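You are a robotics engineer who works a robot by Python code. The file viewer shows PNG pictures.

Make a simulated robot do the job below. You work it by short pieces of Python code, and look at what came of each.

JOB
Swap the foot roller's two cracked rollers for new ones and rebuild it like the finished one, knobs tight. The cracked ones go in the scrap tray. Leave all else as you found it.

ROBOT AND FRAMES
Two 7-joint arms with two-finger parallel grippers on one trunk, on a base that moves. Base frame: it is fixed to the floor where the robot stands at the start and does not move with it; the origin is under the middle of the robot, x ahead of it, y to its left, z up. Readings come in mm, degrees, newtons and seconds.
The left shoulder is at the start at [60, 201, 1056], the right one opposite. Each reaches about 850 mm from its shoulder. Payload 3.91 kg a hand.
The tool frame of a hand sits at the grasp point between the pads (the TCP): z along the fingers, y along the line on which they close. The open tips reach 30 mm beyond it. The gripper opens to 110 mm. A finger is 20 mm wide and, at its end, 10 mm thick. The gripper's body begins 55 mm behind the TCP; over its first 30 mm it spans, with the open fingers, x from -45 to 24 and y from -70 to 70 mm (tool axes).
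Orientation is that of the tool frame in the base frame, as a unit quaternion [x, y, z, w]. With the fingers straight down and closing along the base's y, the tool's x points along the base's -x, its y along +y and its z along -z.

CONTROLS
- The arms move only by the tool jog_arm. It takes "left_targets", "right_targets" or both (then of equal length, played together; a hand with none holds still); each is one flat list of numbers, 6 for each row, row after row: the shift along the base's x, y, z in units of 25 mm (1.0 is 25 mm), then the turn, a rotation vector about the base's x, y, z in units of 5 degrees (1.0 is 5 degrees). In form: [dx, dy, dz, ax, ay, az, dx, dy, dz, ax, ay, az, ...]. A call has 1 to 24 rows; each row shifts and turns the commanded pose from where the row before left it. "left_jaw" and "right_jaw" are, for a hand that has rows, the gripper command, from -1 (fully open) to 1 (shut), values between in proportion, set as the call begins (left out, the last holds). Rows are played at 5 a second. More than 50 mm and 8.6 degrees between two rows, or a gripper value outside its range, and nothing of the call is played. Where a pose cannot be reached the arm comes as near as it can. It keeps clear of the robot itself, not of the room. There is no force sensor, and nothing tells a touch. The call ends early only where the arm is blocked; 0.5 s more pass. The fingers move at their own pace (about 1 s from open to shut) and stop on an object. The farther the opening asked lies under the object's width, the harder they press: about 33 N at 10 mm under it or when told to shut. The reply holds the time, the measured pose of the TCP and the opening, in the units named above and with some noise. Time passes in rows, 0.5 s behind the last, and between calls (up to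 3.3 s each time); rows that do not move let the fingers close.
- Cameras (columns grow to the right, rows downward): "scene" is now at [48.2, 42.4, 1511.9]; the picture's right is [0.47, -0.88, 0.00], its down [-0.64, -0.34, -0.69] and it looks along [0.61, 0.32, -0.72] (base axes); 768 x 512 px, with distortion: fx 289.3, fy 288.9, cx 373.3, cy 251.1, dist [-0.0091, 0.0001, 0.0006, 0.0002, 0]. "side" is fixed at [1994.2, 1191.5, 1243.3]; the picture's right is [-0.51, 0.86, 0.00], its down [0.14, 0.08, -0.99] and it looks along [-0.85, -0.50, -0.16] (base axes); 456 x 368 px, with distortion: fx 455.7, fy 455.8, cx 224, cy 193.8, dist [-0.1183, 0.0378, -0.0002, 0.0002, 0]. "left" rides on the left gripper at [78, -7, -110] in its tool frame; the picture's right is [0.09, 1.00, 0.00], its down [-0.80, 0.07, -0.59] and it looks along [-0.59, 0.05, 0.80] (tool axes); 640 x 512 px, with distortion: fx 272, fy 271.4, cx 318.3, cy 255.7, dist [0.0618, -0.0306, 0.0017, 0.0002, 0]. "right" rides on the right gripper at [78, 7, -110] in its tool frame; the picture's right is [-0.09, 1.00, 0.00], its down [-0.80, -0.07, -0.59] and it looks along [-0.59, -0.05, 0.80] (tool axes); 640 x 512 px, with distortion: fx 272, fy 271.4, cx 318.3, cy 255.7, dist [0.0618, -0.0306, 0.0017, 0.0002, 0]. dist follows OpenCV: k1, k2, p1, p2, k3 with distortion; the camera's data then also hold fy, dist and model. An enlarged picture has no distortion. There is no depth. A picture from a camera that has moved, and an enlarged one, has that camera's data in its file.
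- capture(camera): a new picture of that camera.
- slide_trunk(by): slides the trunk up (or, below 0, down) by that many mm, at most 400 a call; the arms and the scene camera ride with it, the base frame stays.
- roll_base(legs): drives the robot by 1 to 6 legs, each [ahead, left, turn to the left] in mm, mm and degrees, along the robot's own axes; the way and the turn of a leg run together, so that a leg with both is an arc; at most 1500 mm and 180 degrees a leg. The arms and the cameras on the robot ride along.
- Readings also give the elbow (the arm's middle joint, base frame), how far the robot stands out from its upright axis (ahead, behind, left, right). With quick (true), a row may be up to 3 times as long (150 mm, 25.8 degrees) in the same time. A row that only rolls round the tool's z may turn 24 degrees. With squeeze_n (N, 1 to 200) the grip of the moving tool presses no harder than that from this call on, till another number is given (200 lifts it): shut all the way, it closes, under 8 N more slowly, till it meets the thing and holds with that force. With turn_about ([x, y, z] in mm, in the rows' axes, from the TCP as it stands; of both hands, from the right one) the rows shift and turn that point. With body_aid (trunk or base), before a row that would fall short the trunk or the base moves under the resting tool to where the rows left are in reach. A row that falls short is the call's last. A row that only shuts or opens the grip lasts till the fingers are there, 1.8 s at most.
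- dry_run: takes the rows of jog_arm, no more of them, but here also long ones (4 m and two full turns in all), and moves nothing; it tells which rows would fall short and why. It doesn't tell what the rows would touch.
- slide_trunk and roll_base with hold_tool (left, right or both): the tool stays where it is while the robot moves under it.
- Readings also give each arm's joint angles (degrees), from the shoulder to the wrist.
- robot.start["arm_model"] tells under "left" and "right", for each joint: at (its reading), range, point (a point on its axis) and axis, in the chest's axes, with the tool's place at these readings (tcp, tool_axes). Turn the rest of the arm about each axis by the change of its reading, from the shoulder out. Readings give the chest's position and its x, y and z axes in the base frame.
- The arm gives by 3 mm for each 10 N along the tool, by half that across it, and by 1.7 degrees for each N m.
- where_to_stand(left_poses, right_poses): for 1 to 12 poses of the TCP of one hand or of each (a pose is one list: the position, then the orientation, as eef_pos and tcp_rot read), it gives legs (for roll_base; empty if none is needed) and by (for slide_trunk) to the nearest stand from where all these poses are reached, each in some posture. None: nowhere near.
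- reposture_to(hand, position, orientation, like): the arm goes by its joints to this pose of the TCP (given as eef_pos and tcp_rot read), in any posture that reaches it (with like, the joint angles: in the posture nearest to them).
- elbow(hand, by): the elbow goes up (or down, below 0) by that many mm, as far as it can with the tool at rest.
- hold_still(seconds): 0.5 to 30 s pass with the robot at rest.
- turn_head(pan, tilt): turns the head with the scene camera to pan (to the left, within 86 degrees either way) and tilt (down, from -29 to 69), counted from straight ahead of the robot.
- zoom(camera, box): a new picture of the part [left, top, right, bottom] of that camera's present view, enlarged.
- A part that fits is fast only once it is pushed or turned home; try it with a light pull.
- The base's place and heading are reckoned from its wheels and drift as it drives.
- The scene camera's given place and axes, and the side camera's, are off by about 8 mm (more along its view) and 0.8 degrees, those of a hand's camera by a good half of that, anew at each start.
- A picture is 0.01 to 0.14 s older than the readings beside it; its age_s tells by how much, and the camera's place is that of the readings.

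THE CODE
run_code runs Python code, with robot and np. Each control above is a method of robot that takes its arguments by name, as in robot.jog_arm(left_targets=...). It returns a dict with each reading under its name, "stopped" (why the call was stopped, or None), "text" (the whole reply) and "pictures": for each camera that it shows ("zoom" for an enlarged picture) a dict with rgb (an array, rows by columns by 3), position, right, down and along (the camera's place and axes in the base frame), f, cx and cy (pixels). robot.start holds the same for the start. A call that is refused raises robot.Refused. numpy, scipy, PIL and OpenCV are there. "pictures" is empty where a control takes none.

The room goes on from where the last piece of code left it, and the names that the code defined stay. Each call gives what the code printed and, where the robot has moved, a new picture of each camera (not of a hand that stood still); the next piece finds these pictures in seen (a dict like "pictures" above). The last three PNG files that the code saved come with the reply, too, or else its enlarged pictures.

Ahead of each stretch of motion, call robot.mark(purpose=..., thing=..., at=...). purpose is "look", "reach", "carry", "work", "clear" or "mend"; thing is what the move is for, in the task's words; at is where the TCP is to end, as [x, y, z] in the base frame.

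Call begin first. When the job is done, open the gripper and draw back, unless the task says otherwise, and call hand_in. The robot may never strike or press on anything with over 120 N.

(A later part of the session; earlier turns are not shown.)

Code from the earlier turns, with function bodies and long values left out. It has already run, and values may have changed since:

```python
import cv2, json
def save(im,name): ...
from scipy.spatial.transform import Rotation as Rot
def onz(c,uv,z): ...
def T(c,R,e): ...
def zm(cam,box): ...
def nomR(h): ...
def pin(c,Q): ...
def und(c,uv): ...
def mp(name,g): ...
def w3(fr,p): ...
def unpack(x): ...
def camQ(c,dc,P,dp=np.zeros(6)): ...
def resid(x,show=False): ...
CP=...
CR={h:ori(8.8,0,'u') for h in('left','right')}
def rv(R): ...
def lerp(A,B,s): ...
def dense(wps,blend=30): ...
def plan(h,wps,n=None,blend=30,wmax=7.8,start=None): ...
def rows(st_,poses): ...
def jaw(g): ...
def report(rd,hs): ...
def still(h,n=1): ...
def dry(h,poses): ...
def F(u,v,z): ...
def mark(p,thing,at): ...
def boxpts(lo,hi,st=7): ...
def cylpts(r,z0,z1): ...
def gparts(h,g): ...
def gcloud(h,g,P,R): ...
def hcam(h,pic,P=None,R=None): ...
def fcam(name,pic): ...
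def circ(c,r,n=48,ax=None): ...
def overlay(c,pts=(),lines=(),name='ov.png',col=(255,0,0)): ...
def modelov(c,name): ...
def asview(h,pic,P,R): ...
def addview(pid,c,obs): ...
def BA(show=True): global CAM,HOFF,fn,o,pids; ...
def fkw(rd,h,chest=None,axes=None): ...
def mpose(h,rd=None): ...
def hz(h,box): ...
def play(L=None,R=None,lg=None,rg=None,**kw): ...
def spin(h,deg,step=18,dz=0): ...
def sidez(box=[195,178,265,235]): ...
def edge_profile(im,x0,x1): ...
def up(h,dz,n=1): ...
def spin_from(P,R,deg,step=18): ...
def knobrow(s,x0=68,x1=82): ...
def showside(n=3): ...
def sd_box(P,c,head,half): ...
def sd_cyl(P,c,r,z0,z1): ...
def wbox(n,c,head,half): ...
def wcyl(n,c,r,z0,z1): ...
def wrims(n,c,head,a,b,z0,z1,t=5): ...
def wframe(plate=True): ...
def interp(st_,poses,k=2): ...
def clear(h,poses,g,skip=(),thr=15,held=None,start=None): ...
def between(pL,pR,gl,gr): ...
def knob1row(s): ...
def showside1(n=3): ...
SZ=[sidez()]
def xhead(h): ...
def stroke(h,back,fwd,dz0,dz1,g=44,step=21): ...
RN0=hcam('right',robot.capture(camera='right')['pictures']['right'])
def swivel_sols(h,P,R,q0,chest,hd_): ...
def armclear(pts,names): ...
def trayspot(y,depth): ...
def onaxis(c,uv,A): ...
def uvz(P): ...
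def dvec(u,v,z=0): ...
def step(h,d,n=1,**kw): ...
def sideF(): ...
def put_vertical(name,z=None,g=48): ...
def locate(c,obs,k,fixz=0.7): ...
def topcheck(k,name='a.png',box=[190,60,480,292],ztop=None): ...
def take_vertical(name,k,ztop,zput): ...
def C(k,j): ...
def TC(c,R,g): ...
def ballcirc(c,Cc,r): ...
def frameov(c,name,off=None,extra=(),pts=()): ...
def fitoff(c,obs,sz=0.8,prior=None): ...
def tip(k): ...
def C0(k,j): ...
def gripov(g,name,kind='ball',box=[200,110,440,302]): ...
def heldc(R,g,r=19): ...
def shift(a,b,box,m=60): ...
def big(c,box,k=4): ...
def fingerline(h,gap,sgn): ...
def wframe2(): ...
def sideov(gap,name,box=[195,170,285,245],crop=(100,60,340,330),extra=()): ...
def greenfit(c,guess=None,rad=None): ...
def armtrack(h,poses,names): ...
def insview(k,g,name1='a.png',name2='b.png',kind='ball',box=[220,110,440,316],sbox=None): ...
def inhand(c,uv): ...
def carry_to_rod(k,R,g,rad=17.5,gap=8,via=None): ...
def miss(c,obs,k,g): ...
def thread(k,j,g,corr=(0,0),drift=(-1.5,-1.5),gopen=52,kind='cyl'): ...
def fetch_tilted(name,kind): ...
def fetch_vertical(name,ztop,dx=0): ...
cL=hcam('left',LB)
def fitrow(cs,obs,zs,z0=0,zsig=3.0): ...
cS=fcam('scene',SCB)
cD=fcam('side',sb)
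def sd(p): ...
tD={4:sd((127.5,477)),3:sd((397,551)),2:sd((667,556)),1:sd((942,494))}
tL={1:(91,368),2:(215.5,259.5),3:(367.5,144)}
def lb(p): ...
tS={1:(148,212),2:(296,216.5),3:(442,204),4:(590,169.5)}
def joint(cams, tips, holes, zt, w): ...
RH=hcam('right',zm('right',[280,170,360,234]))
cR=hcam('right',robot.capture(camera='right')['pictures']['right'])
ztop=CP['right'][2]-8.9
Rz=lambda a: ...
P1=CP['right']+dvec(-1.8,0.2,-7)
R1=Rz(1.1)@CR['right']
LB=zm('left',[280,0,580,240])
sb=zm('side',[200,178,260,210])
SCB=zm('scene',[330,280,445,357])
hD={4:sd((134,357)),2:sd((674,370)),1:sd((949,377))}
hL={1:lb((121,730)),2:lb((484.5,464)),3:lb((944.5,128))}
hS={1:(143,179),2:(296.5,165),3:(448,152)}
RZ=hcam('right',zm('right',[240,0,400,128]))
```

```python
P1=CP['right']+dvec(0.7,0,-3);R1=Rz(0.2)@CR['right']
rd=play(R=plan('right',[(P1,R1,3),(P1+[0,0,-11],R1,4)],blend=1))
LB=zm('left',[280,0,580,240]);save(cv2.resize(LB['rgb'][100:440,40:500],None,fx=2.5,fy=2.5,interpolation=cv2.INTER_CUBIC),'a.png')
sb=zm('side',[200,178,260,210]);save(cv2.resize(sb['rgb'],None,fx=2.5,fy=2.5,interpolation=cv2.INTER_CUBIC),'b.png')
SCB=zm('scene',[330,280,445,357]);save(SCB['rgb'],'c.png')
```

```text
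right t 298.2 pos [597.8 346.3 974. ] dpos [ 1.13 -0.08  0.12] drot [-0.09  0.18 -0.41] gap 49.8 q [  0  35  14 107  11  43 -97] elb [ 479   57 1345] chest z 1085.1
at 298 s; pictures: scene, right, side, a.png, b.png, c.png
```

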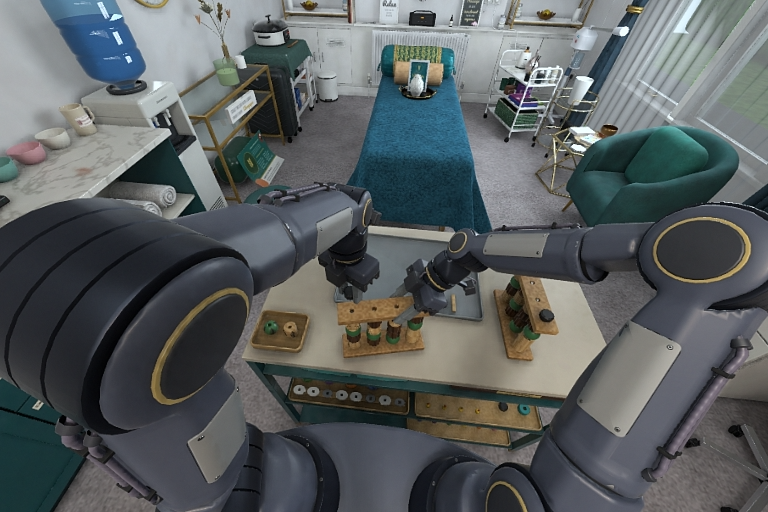

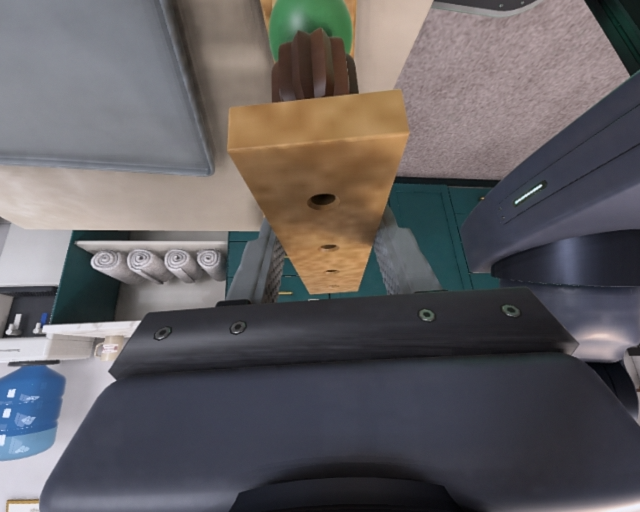

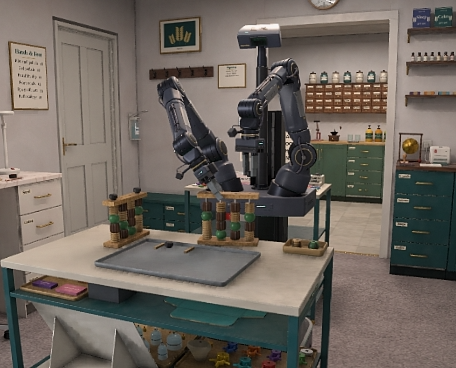

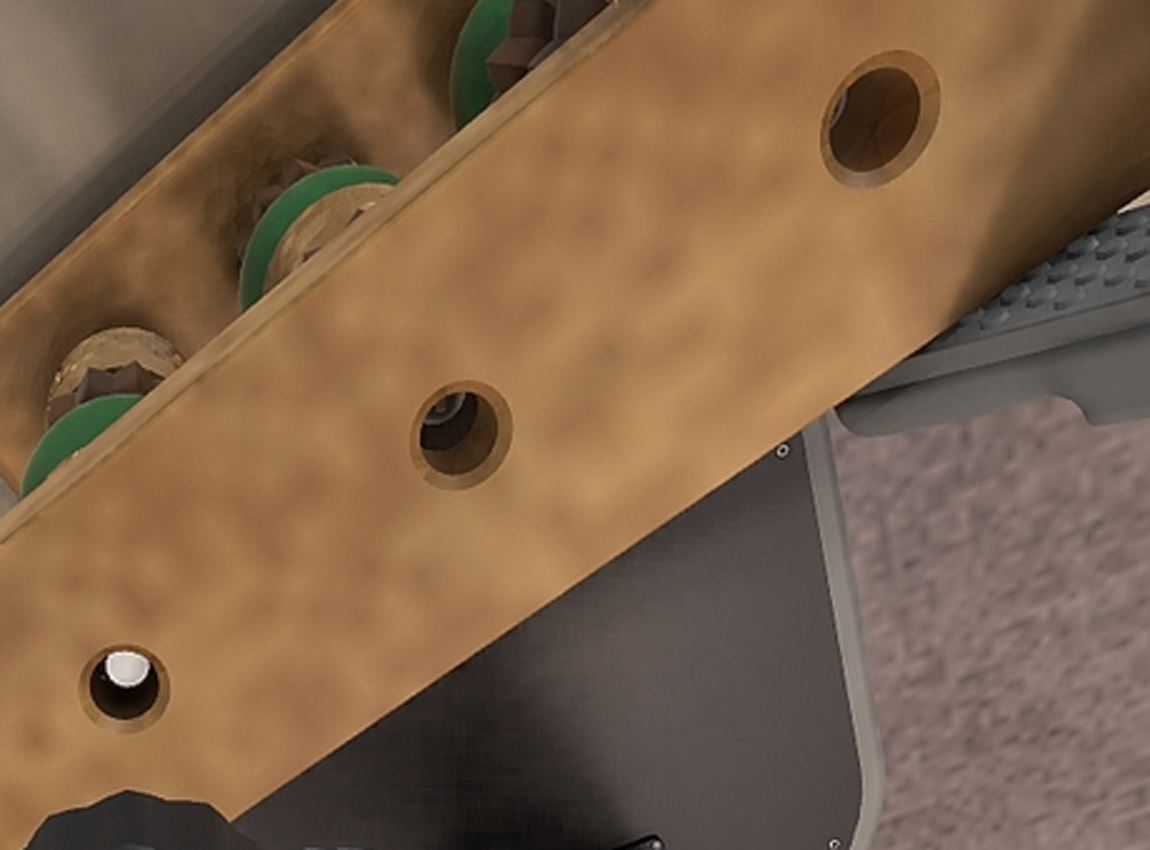

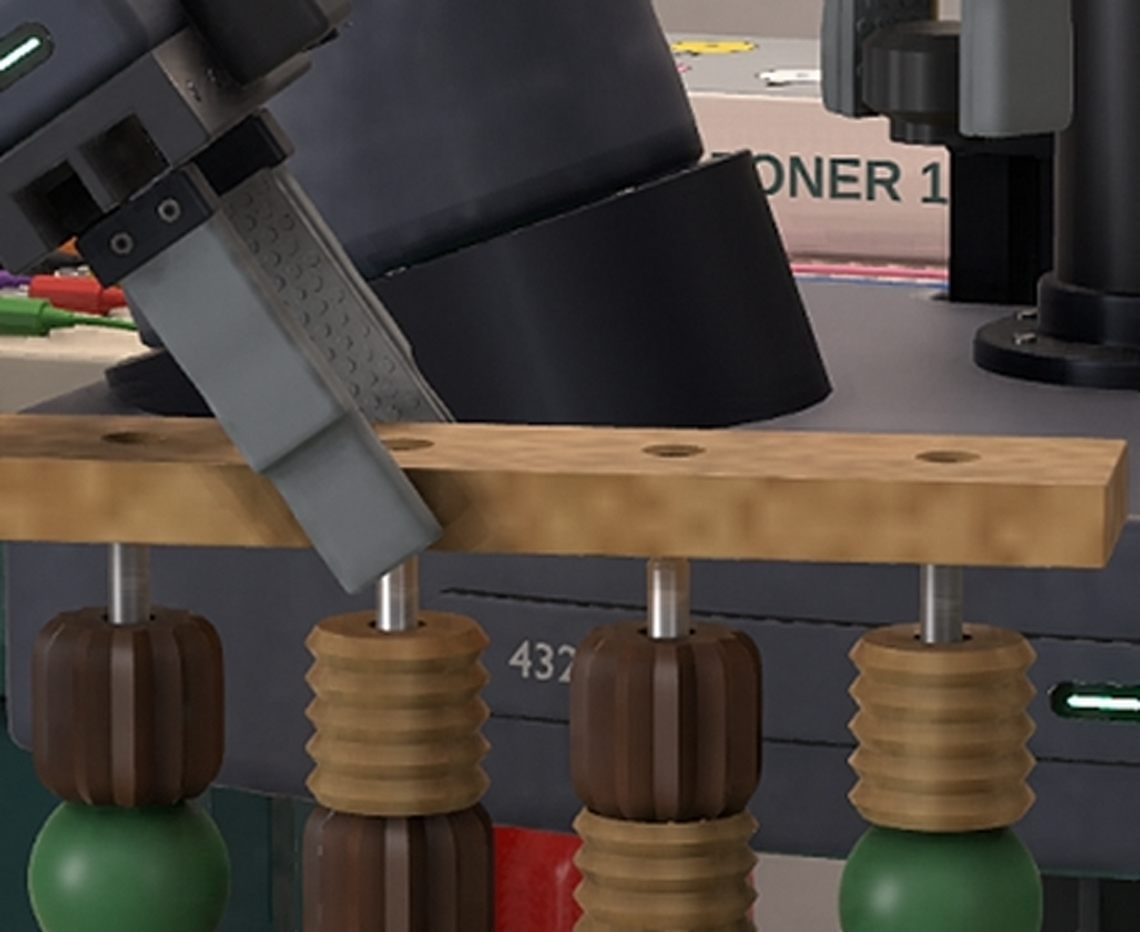

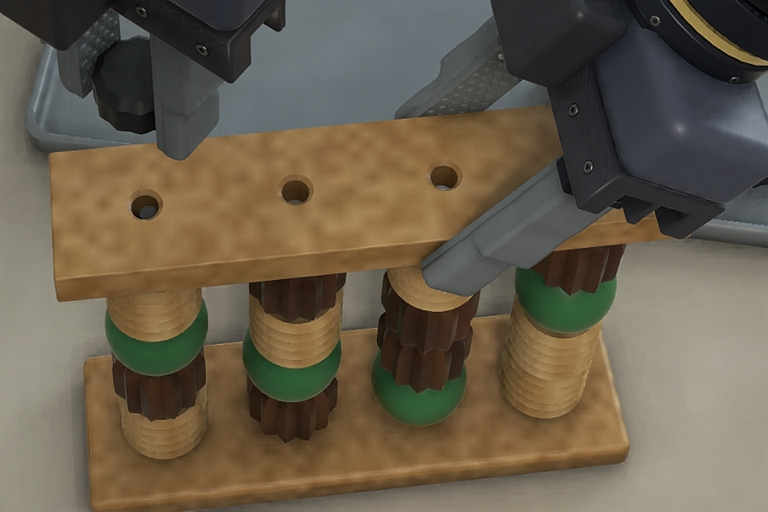

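```python
PR=CP['right']+dvec(0.4,0,0);PR[2]=953.6
pR=plan('right',[(PR,CR['right'],5)])
A1=F(-2.0,2.7,0)
PL=A1-0.8*CR['left'][:,0]+[0,0,1000]
pL=plan('left',[(PL,CR['left'],12)],n=len(pR)+2)
pR=pR+[pR[-1]]*2
print(between(pL,pR,28.7,50))
rd=play(L=pL,R=pR)
LK=hcam('left',zm('left',[230,150,410,294]));save(LK['rgb'],'a.png')
sb=zm('side',[200,178,260,210]);save(cv2.resize(sb['rgb'],None,fx=2.5,fy=2.5,interpolation=cv2.INTER_CUBIC),'b.png')
SCB=zm('scene',[330,280,445,357]);save(SCB['rgb'],'c.png')
```

```text
[72, 70, 68, 66, 64, 60, 56, 53]
left t 300.1 pos [ 554.3  455.5 1001.4] dpos [-2.6   0.19  1.4 ] drot [ 0.07  0.34 -0.01] gap 28.7 q [-66  38 -54 111  14  51 156] elb [ 308  450 1399] chest z 1085.2
right t 300.1 pos [596.9 345.1 953.5] dpos [ 0.09 -0.91 -0.1 ] drot [ 0.19  0.08 -0.2 ] gap 49.8 q [  1  38  14 108  10  40 -99] elb [ 492   57 1335] chest z 1085.2
at 300 s; pictures: scene, right, left, side, a.png, b.png, c.png
```

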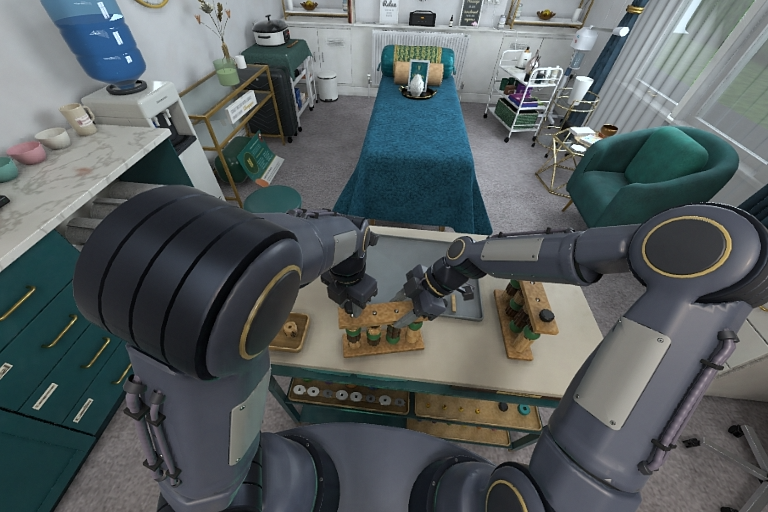

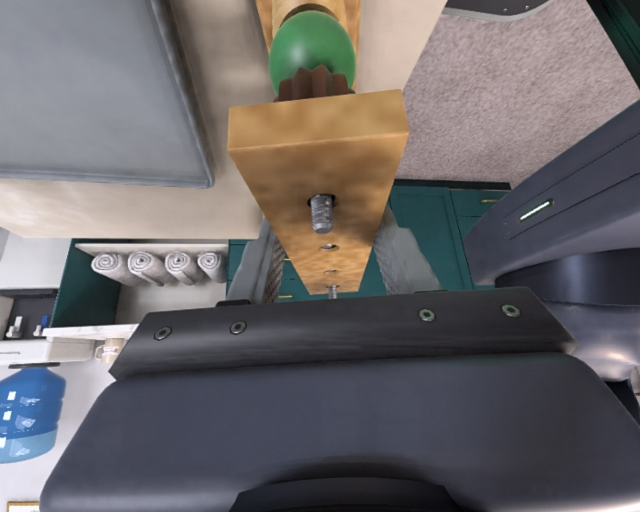

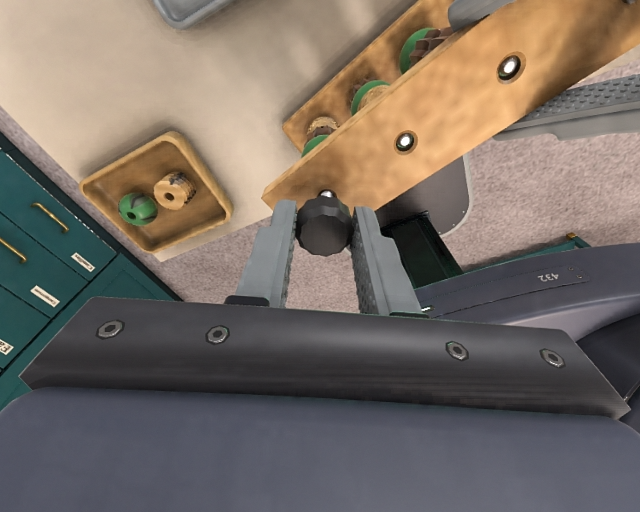

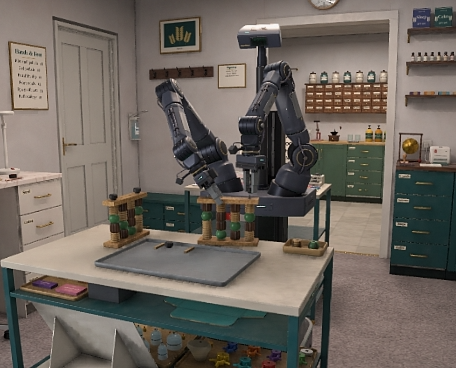

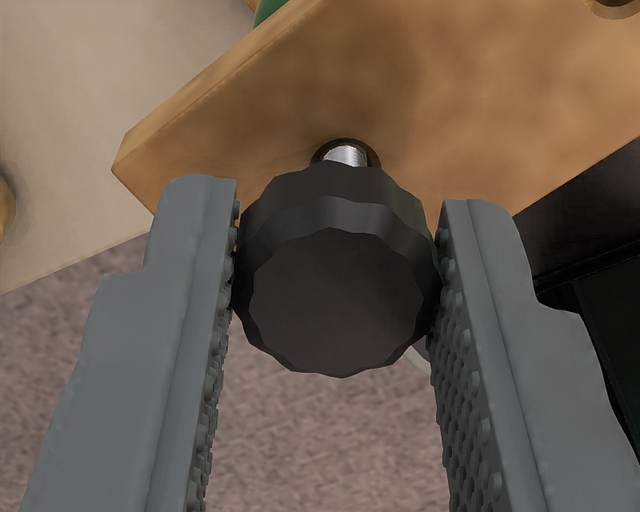

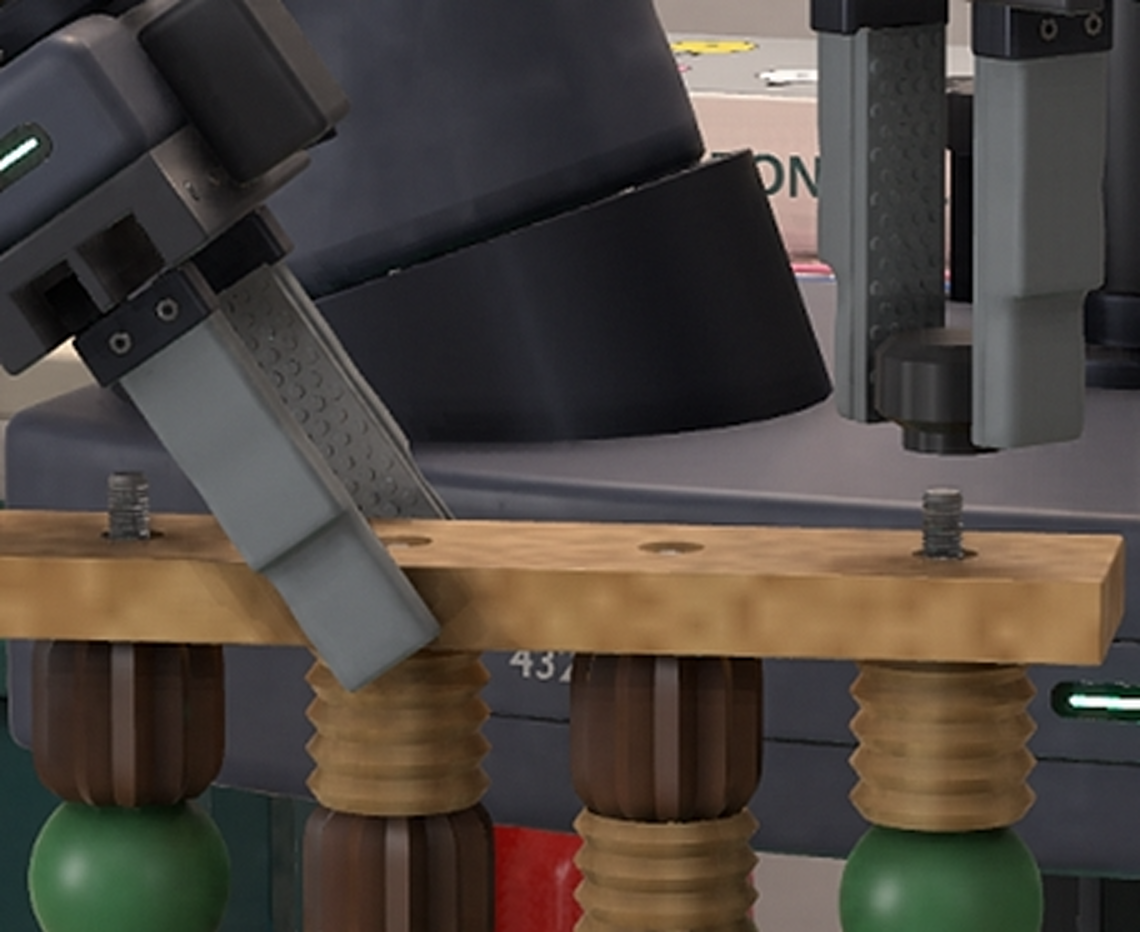

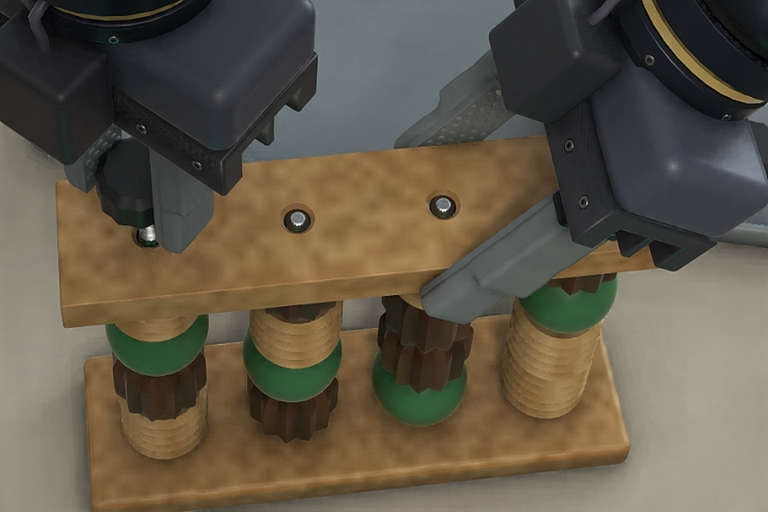

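```python
LC=hcam('left',zm('left',[300,40,540,232]));save(LC['rgb'],'a.png')
print('hole1',uvz(onz(LK,(345,163),945)))
for z in (CP['left'][2]-13,CP['left'][2]-14):print('knob top',uvz(onz(LK,(337,301),z)))
print('TCP',uvz(CP['left']))
print(uvz(cD['position']))
```

```text
hole1 [  0.45   2.56 945.  ]
knob top [ -1.41   3.03 987.  ]
knob top [ -1.78   2.51 986.  ]
TCP [  -2.54    2.11 1000.  ]
[-186.01 1585.38 1238.29]
at 300 s; pictures: a.png
```

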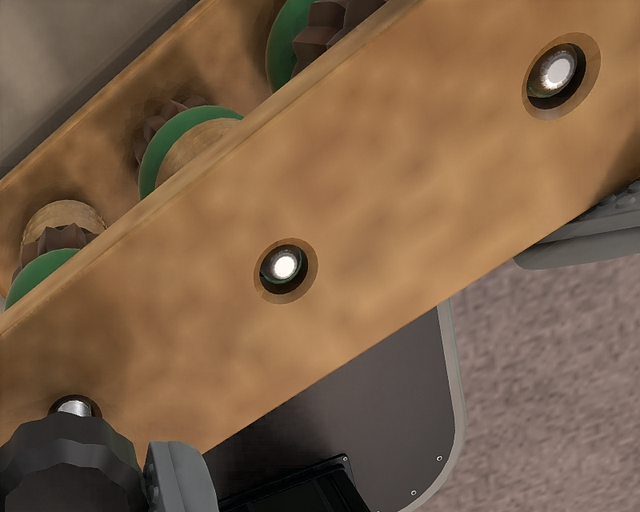

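```python
print('hole1',uvz(onz(LK,(345,169),945)))
print('h2',uvz(onz(LC,(286,271),945)),'h3',uvz(onz(LC,(561.5,76),945)))
print('t2',uvz(onz(LC,(285.5,264),944.3)),'t3',uvz(onz(LC,(558,70),944.3)))
def ringov(c,rings,name,k=2):
    c2=big(c,[0,0,c['rgb'].shape[1],c['rgb'].shape[0]],k)
    overlay(c2,[],[circ(np.array(p,float),r) for p,r in rings],name)
ringov(LK,[(F(-0.7,2.0,945),6.4),(F(-1.8,2.6,986.5),12.0),(F(-1.8,2.6,983.5),15),(F(-1.8,2.6,970.5),15)],'a.png')
```

```text
hole1 [ -0.19   1.68 945.  ]
h2 [ 51.19   1.88 945.  ] h3 [102.74   2.56 945.  ]
t2 [ 51.76   2.86 944.3 ] t3 [102.79   3.53 944.3 ]
at 300 s; pictures: a.png
```

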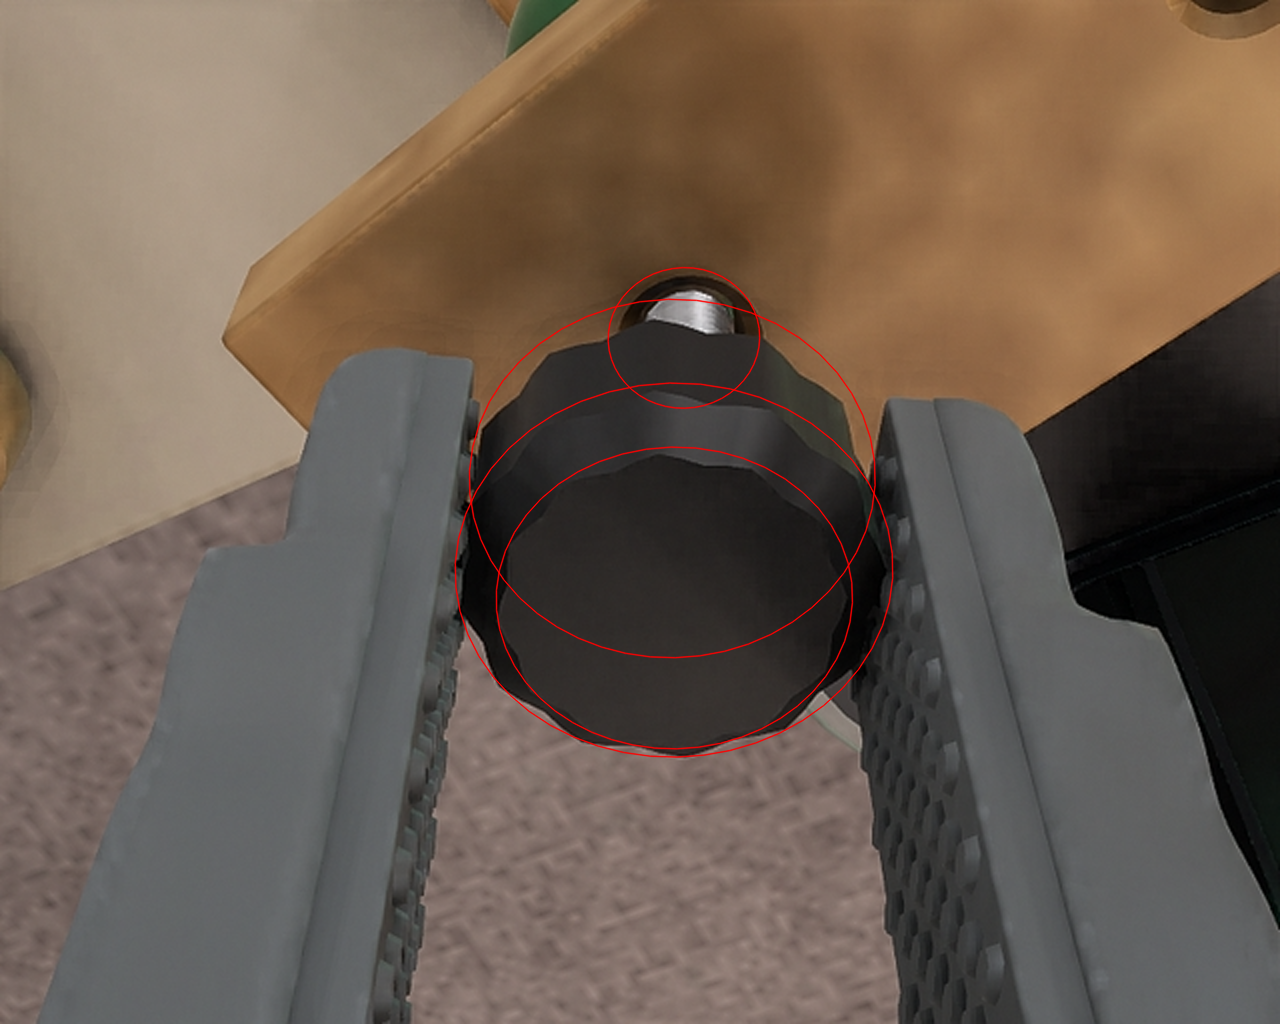

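```python
PL=CP['left']+dvec(1.5,-0.3,0)
mark('carry','knob 1',[PL[0],PL[1],983])
rd=play(L=plan('left',[(PL+[0,0,-5],CR['left'],4),(PL+[0,0,-17],CR['left'],4)],blend=1))
LK=hcam('left',zm('left',[230,150,410,294]));save(LK['rgb'],'a.png')
def sbig(name='b.png'):
    sb=zm('side',[200,178,260,210]);im=cv2.resize(sb['rgb'],None,fx=2.5,fy=2.5,interpolation=cv2.INTER_CUBIC);save(im[250:750],name);return im
im=sbig()
SZ.append(sidez());print(knob1row(SZ[-1]))
```

```text
left t 301.6 pos [553.7 454.7 986.3] dpos [-3.45  0.9   3.3 ] drot [0.07 0.34 0.1 ] gap 28.7 q [-64  39 -53 112  15  49 156] elb [ 318  444 1395] chest z 1085.3
(115.34, 169.48, 32.05)
at 302 s; pictures: scene, left, side, a.png, b.png
```

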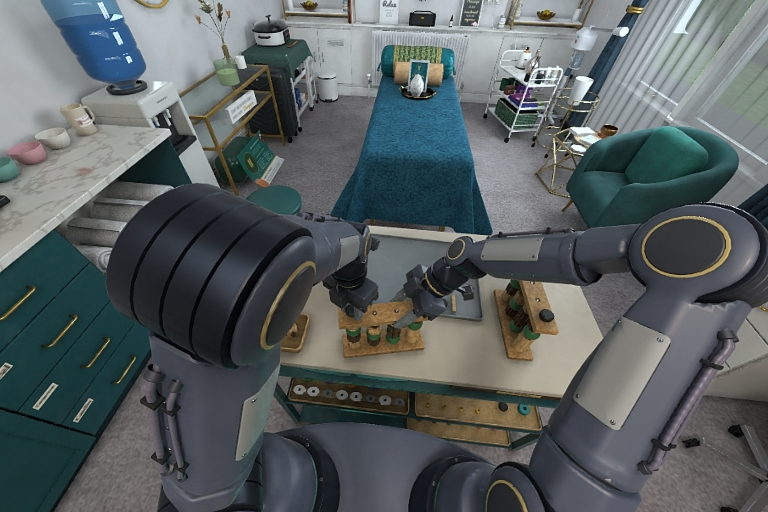

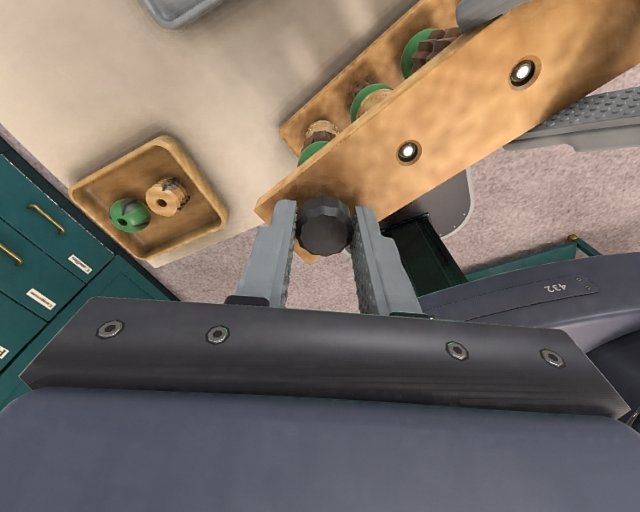

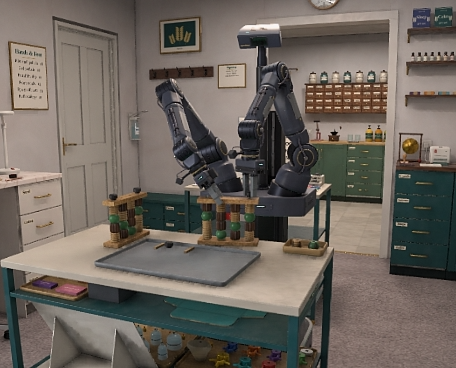

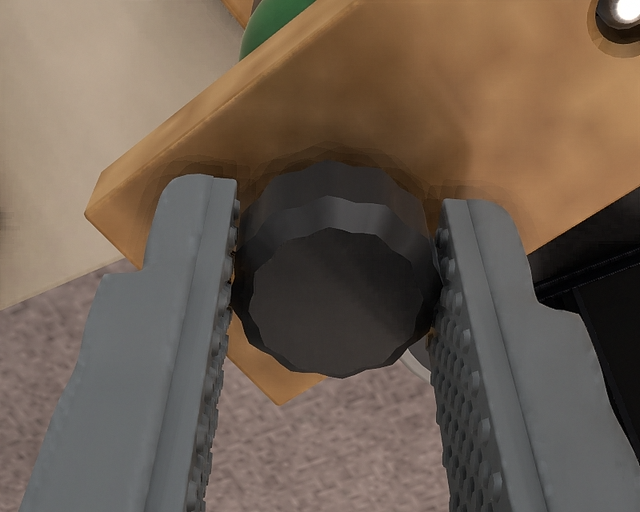

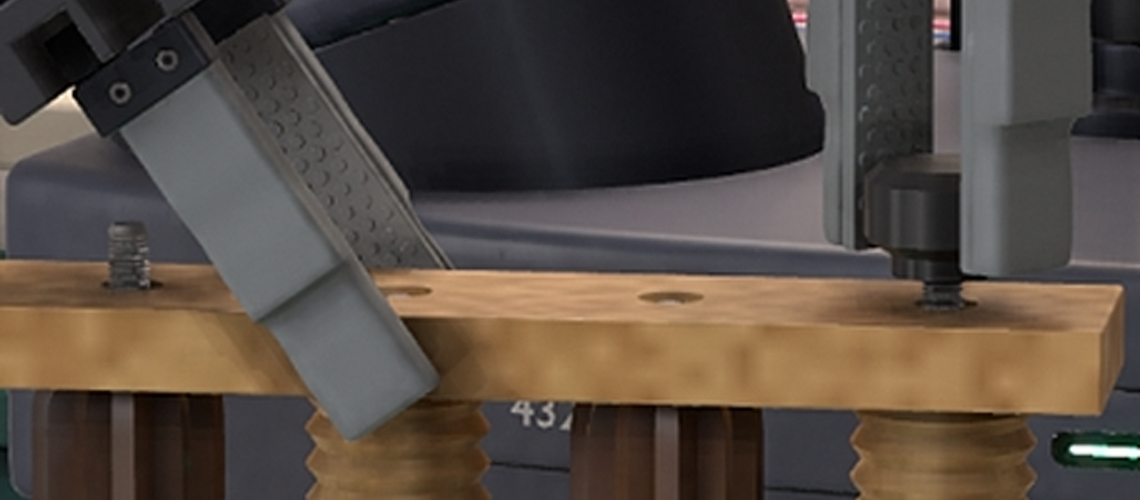

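```python
CPk=CP['left']+dvec(-0.5,0,0)
p=[(P+dvec(-0.5,0,0),R) for P,R in spin('left',-364,step=20,dz=-1.0)]
print(between(p,still('right',1),28.7,50))
print(dry('left',p))
mark('work','knob 1',p[-1][0])
rd=play(L=p)
LK=hcam('left',zm('left',[230,150,410,294]));save(LK['rgb'],'a.png')
im=sbig()
SZ.append(sidez());print(knob1row(SZ[-1]),xhead('left'))
```

```text
[51, 46, 44, 44, 49, 40, 39, 37, 30, 32, 42, 59, 52, 37, 30, 32, 42, 38, 42, 47]
every row is in reach
left t 306.0 pos [554.6 454.9 986.6] dpos [-2.37  0.63  4.6 ] drot [0.03 0.11 0.35] gap 28.7 q [   2   32   33  112  -41   59 -158] elb [ 372  648 1352] chest z 1085.6
(117.73, 169.46, 30.62) -25.99999999999999
at 306 s; pictures: scene, left, side, a.png, b.png
```

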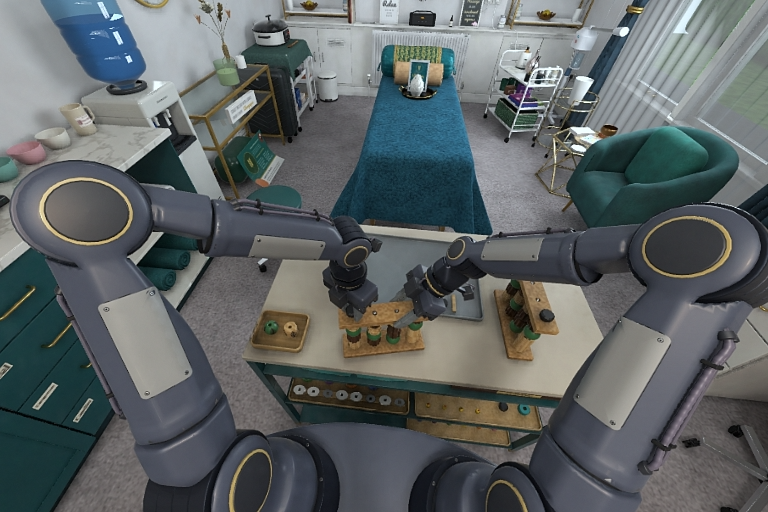

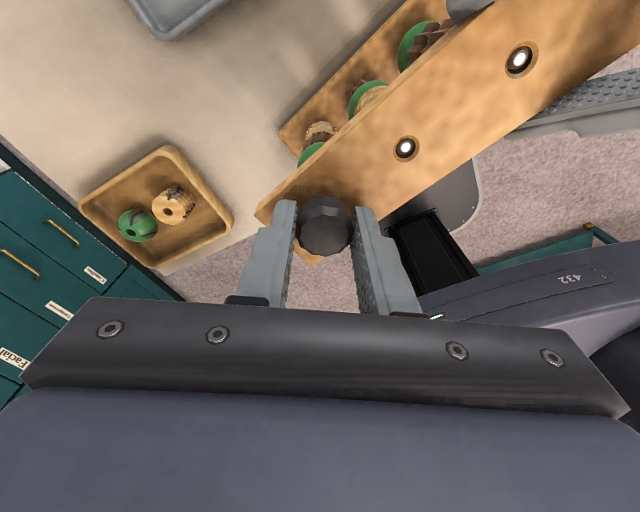

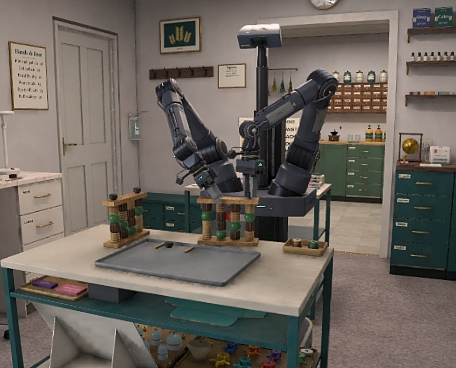

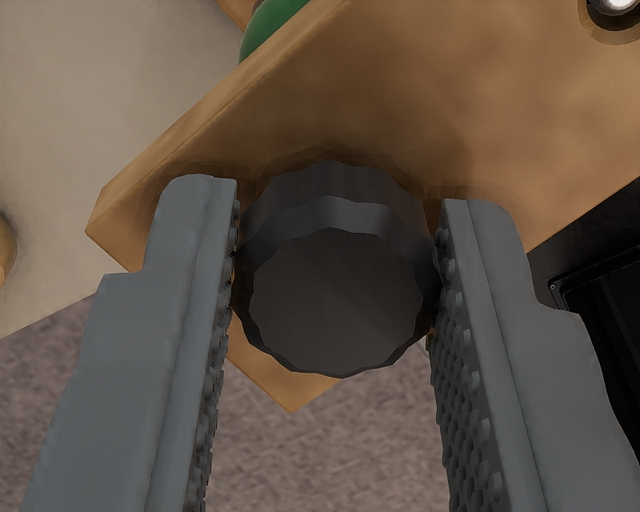

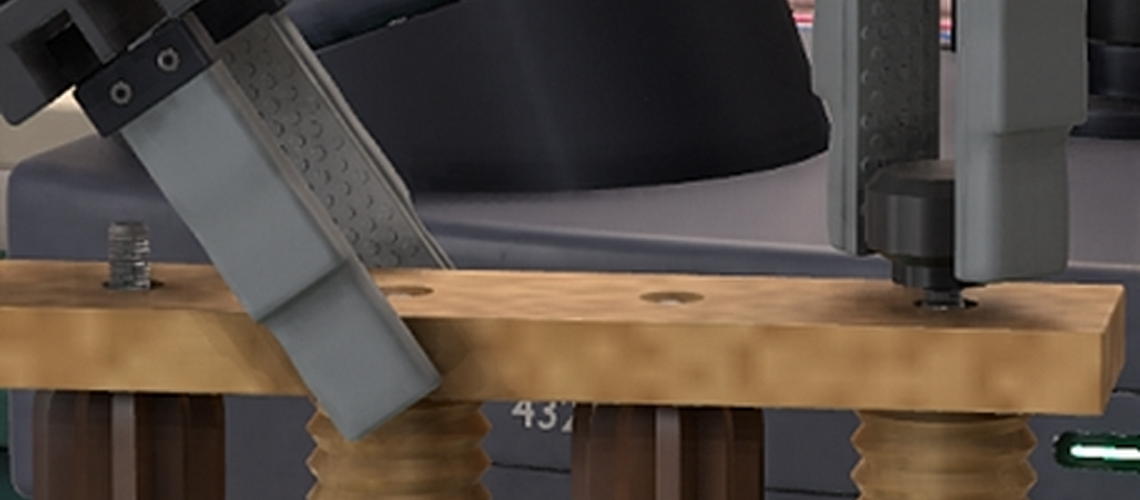

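```python
def stroke2(h,back,fwd,dz0,dz1,g=44,step=21):
    k='L' if h=='left' else 'R';gk='lg' if h=='left' else 'rg'
    P=CP[h]+[0,0,dz0]
    play(**{k:still(h)+[(P,CR[h])]+spin_from(P,CR[h],back,22.5),gk:g})
    return play(**{k:still(h,2)+spin(h,fwd,step,dz1),gk:0})
mark('work','knob 1',CP['left']+[0,0,-1.5])
rd=stroke2('left',364,-364,0.8,-1.4)
SZ.append(sidez());print(knob1row(SZ[-1]),xhead('left'))
rd=stroke2('left',364,-364,0,-1.4)
SZ.append(sidez());print(knob1row(SZ[-1]),xhead('left'))
LK=hcam('left',zm('left',[230,150,410,294]));save(LK['rgb'],'a.png')
im=sbig()
```

```text
left t 311.5 pos [554.1 453.8 982.4] dpos [-2.87 -0.47 -0.4 ] drot [-0.32  0.18  0.1 ] gap 43.8 q [-63  39 -52 112  14  48 156] elb [ 319  447 1396] chest z 1085.6
left t 316.7 pos [554.4 454.5 981.3] dpos [-2.57  0.23 -0.1 ] drot [-0.28  0.3  -0.02] gap 28.5 q [   3   32   34  113  -42   58 -158] elb [ 374  653 1352] chest z 1085.7
(119.62, 169.36, 29.45) -25.999999999999993
left t 322.2 pos [554.5 453.7 980.7] dpos [-2.47 -0.57 -0.7 ] drot [-0.27 -0.18 -0.01] gap 43.5 q [-63  39 -52 113  14  48 156] elb [ 323  449 1395] chest z 1085.4
left t 327.3 pos [554.9 454.3 980.3] dpos [-2.07  0.03  0.3 ] drot [-0.14 -0.09  0.35] gap 28.7 q [   3   33   34  113  -42   58 -158] elb [ 373  653 1351] chest z 1085.4
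(122.08, 169.39, 28.01) -25.999999999999993
at 327 s; pictures: scene, left, side, a.png, b.png
```

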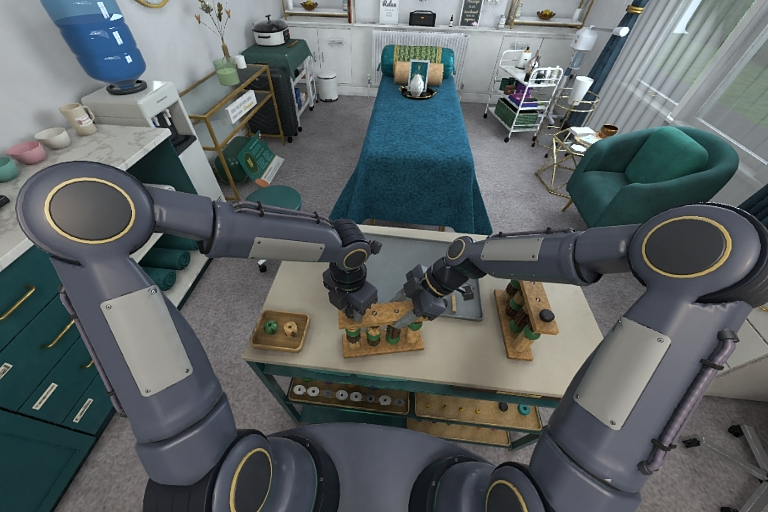

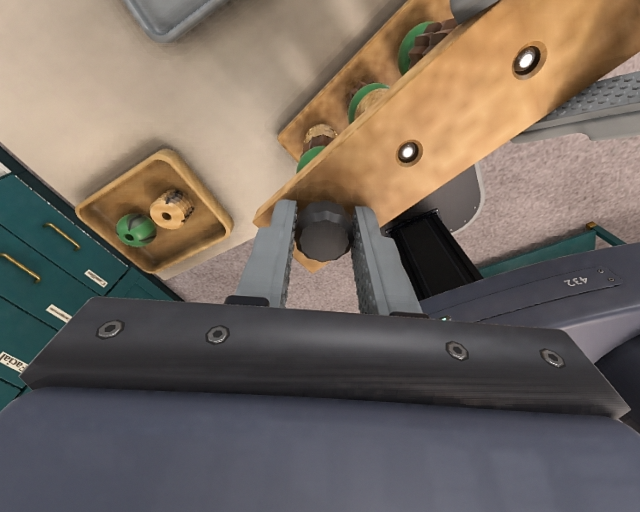

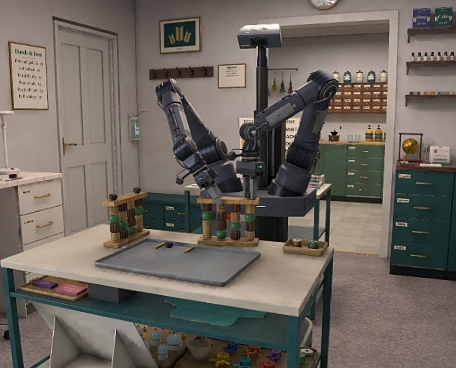

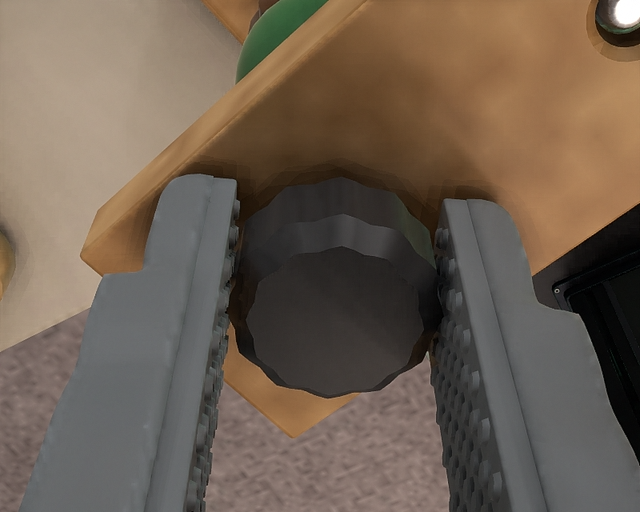

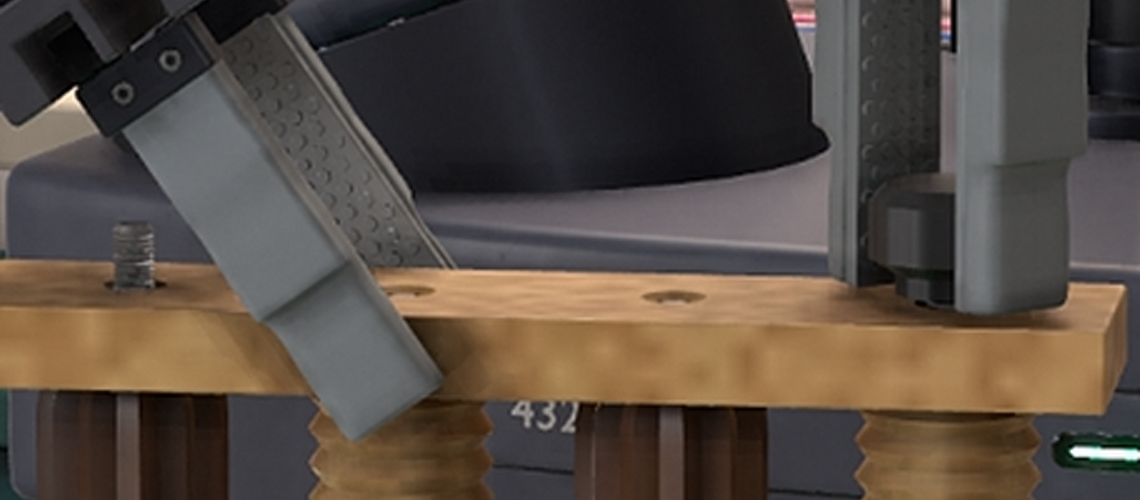

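```python
h='left'
P=CP[h]+[0,0,0.5]
play(L=still(h)+[(P,CR[h])]+spin_from(P,CR[h],364,22.5),lg=44)
LK0=hcam('left',zm('left',[230,150,410,294]))
rd=play(L=still(h,2)+spin(h,-270,20,-1.0),lg=0)
SZ.append(sidez());print(knob1row(SZ[-1]),xhead('left'))
LK=hcam('left',zm('left',[230,150,410,294]));save(np.hstack([LK0['rgb'][130:450,170:500],LK['rgb'][130:450,170:500]]),'a.png')
im=sbig()
```

```text
left t 332.2 pos [553.4 454.4 979.3] dpos [-3.57  0.13 -1.2 ] drot [-0.11  0.02  0.32] gap 43.5 q [-63  39 -51 113  15  47 156] elb [ 319  447 1400] chest z 1085.7
left t 336.9 pos [553.6 454.8 978.9] dpos [-3.37  0.53 -0.6 ] drot [-0.25 -0.03 -0.43] gap 28.9 q [-12  29  14 113 -32  52 -73] elb [ 363  612 1374] chest z 1085.7
(123.63, 169.3, 27.04) 68.00000000000001
at 337 s; pictures: scene, left, side, a.png, b.png
```

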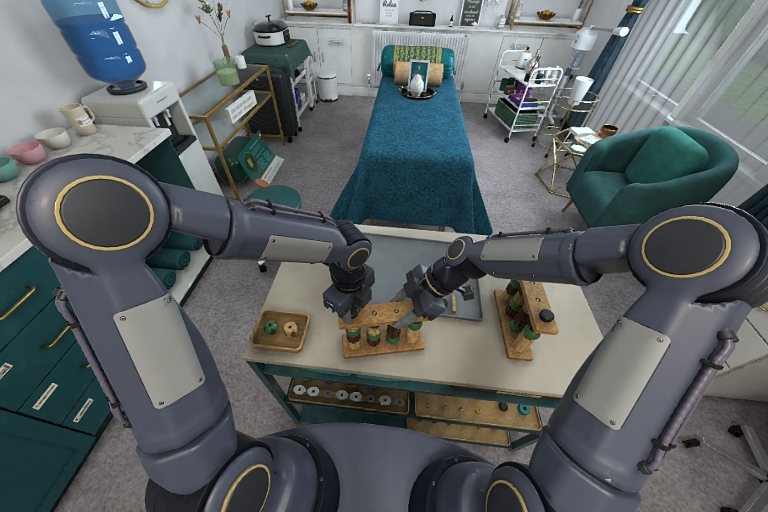

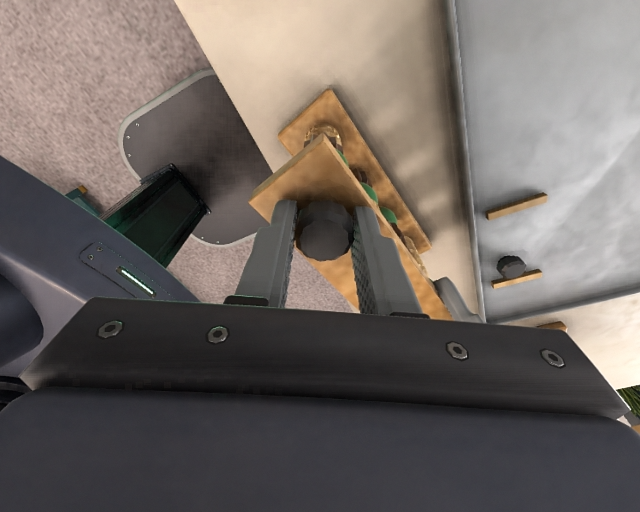

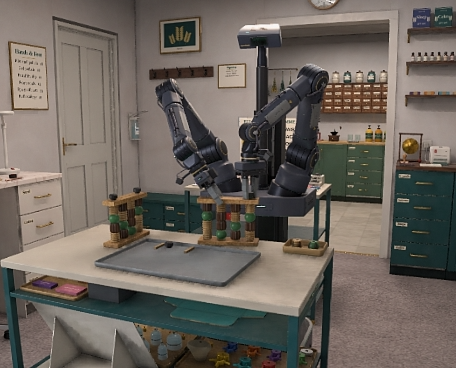

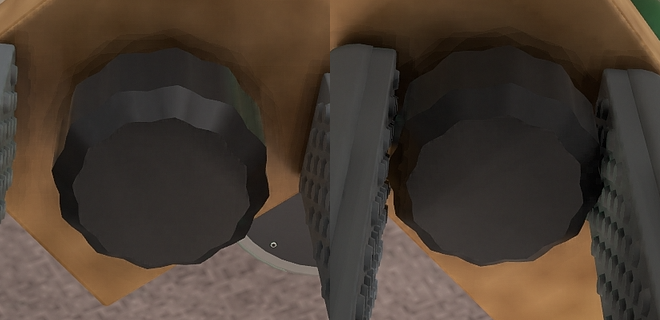

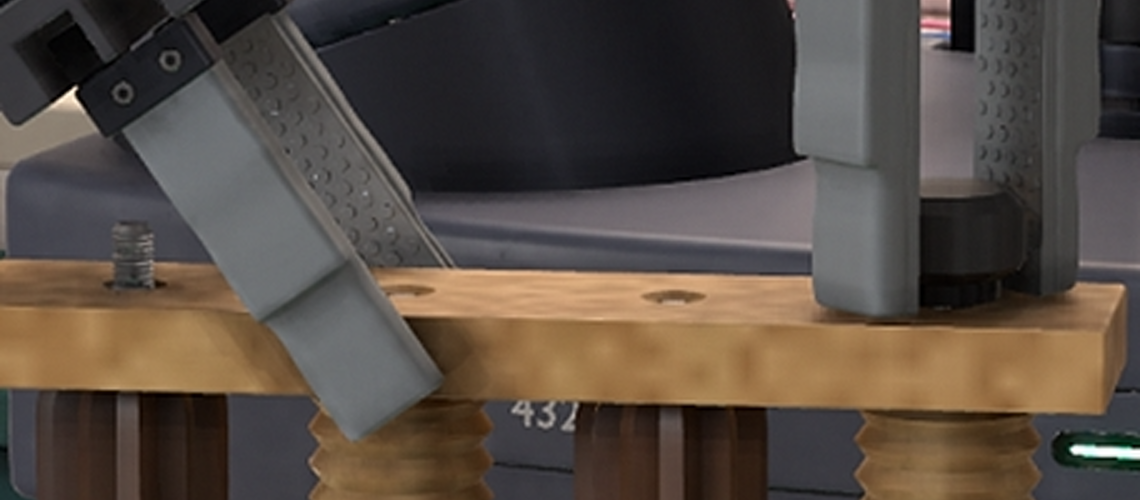

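```python
KP=[LK]
def kcrop(c): 
    im=c['rgb'][150:420,200:470].astype(float);return np.clip((im/255)**0.6*255*1.25,0,255).astype(np.uint8)
def tighten(h,deg,dz=-0.08,box=None):
    rd=play(**{'L' if h=='left' else 'R':spin(h,deg,11,dz)})
    c=hcam(h,zm(h,[230,150,410,294] if h=='left' else [240,160,420,304]));KP.append(c)
    SZ.append(sidez());print((knob1row if h=='left' else knobrow)(SZ[-1]),round(xhead(h)))
    save(cv2.resize(np.hstack([kcrop(c) for c in KP[-3:]]),None,fx=1.6,fy=1.6,interpolation=cv2.INTER_CUBIC),'a.png')
tighten('left',-38)
im=sbig()
```

```text
left t 338.3 pos [553.7 453.7 978.6] dpos [-3.27 -0.57 -0.82] drot [-0.33 -0.09 -0.34] gap 28.9 q [  -6   30   22  113  -36   54 -107] elb [ 366  629 1366] chest z 1085.7
(124.01, 169.34, 26.83) 30
at 338 s; pictures: scene, left, side, a.png, b.png
```

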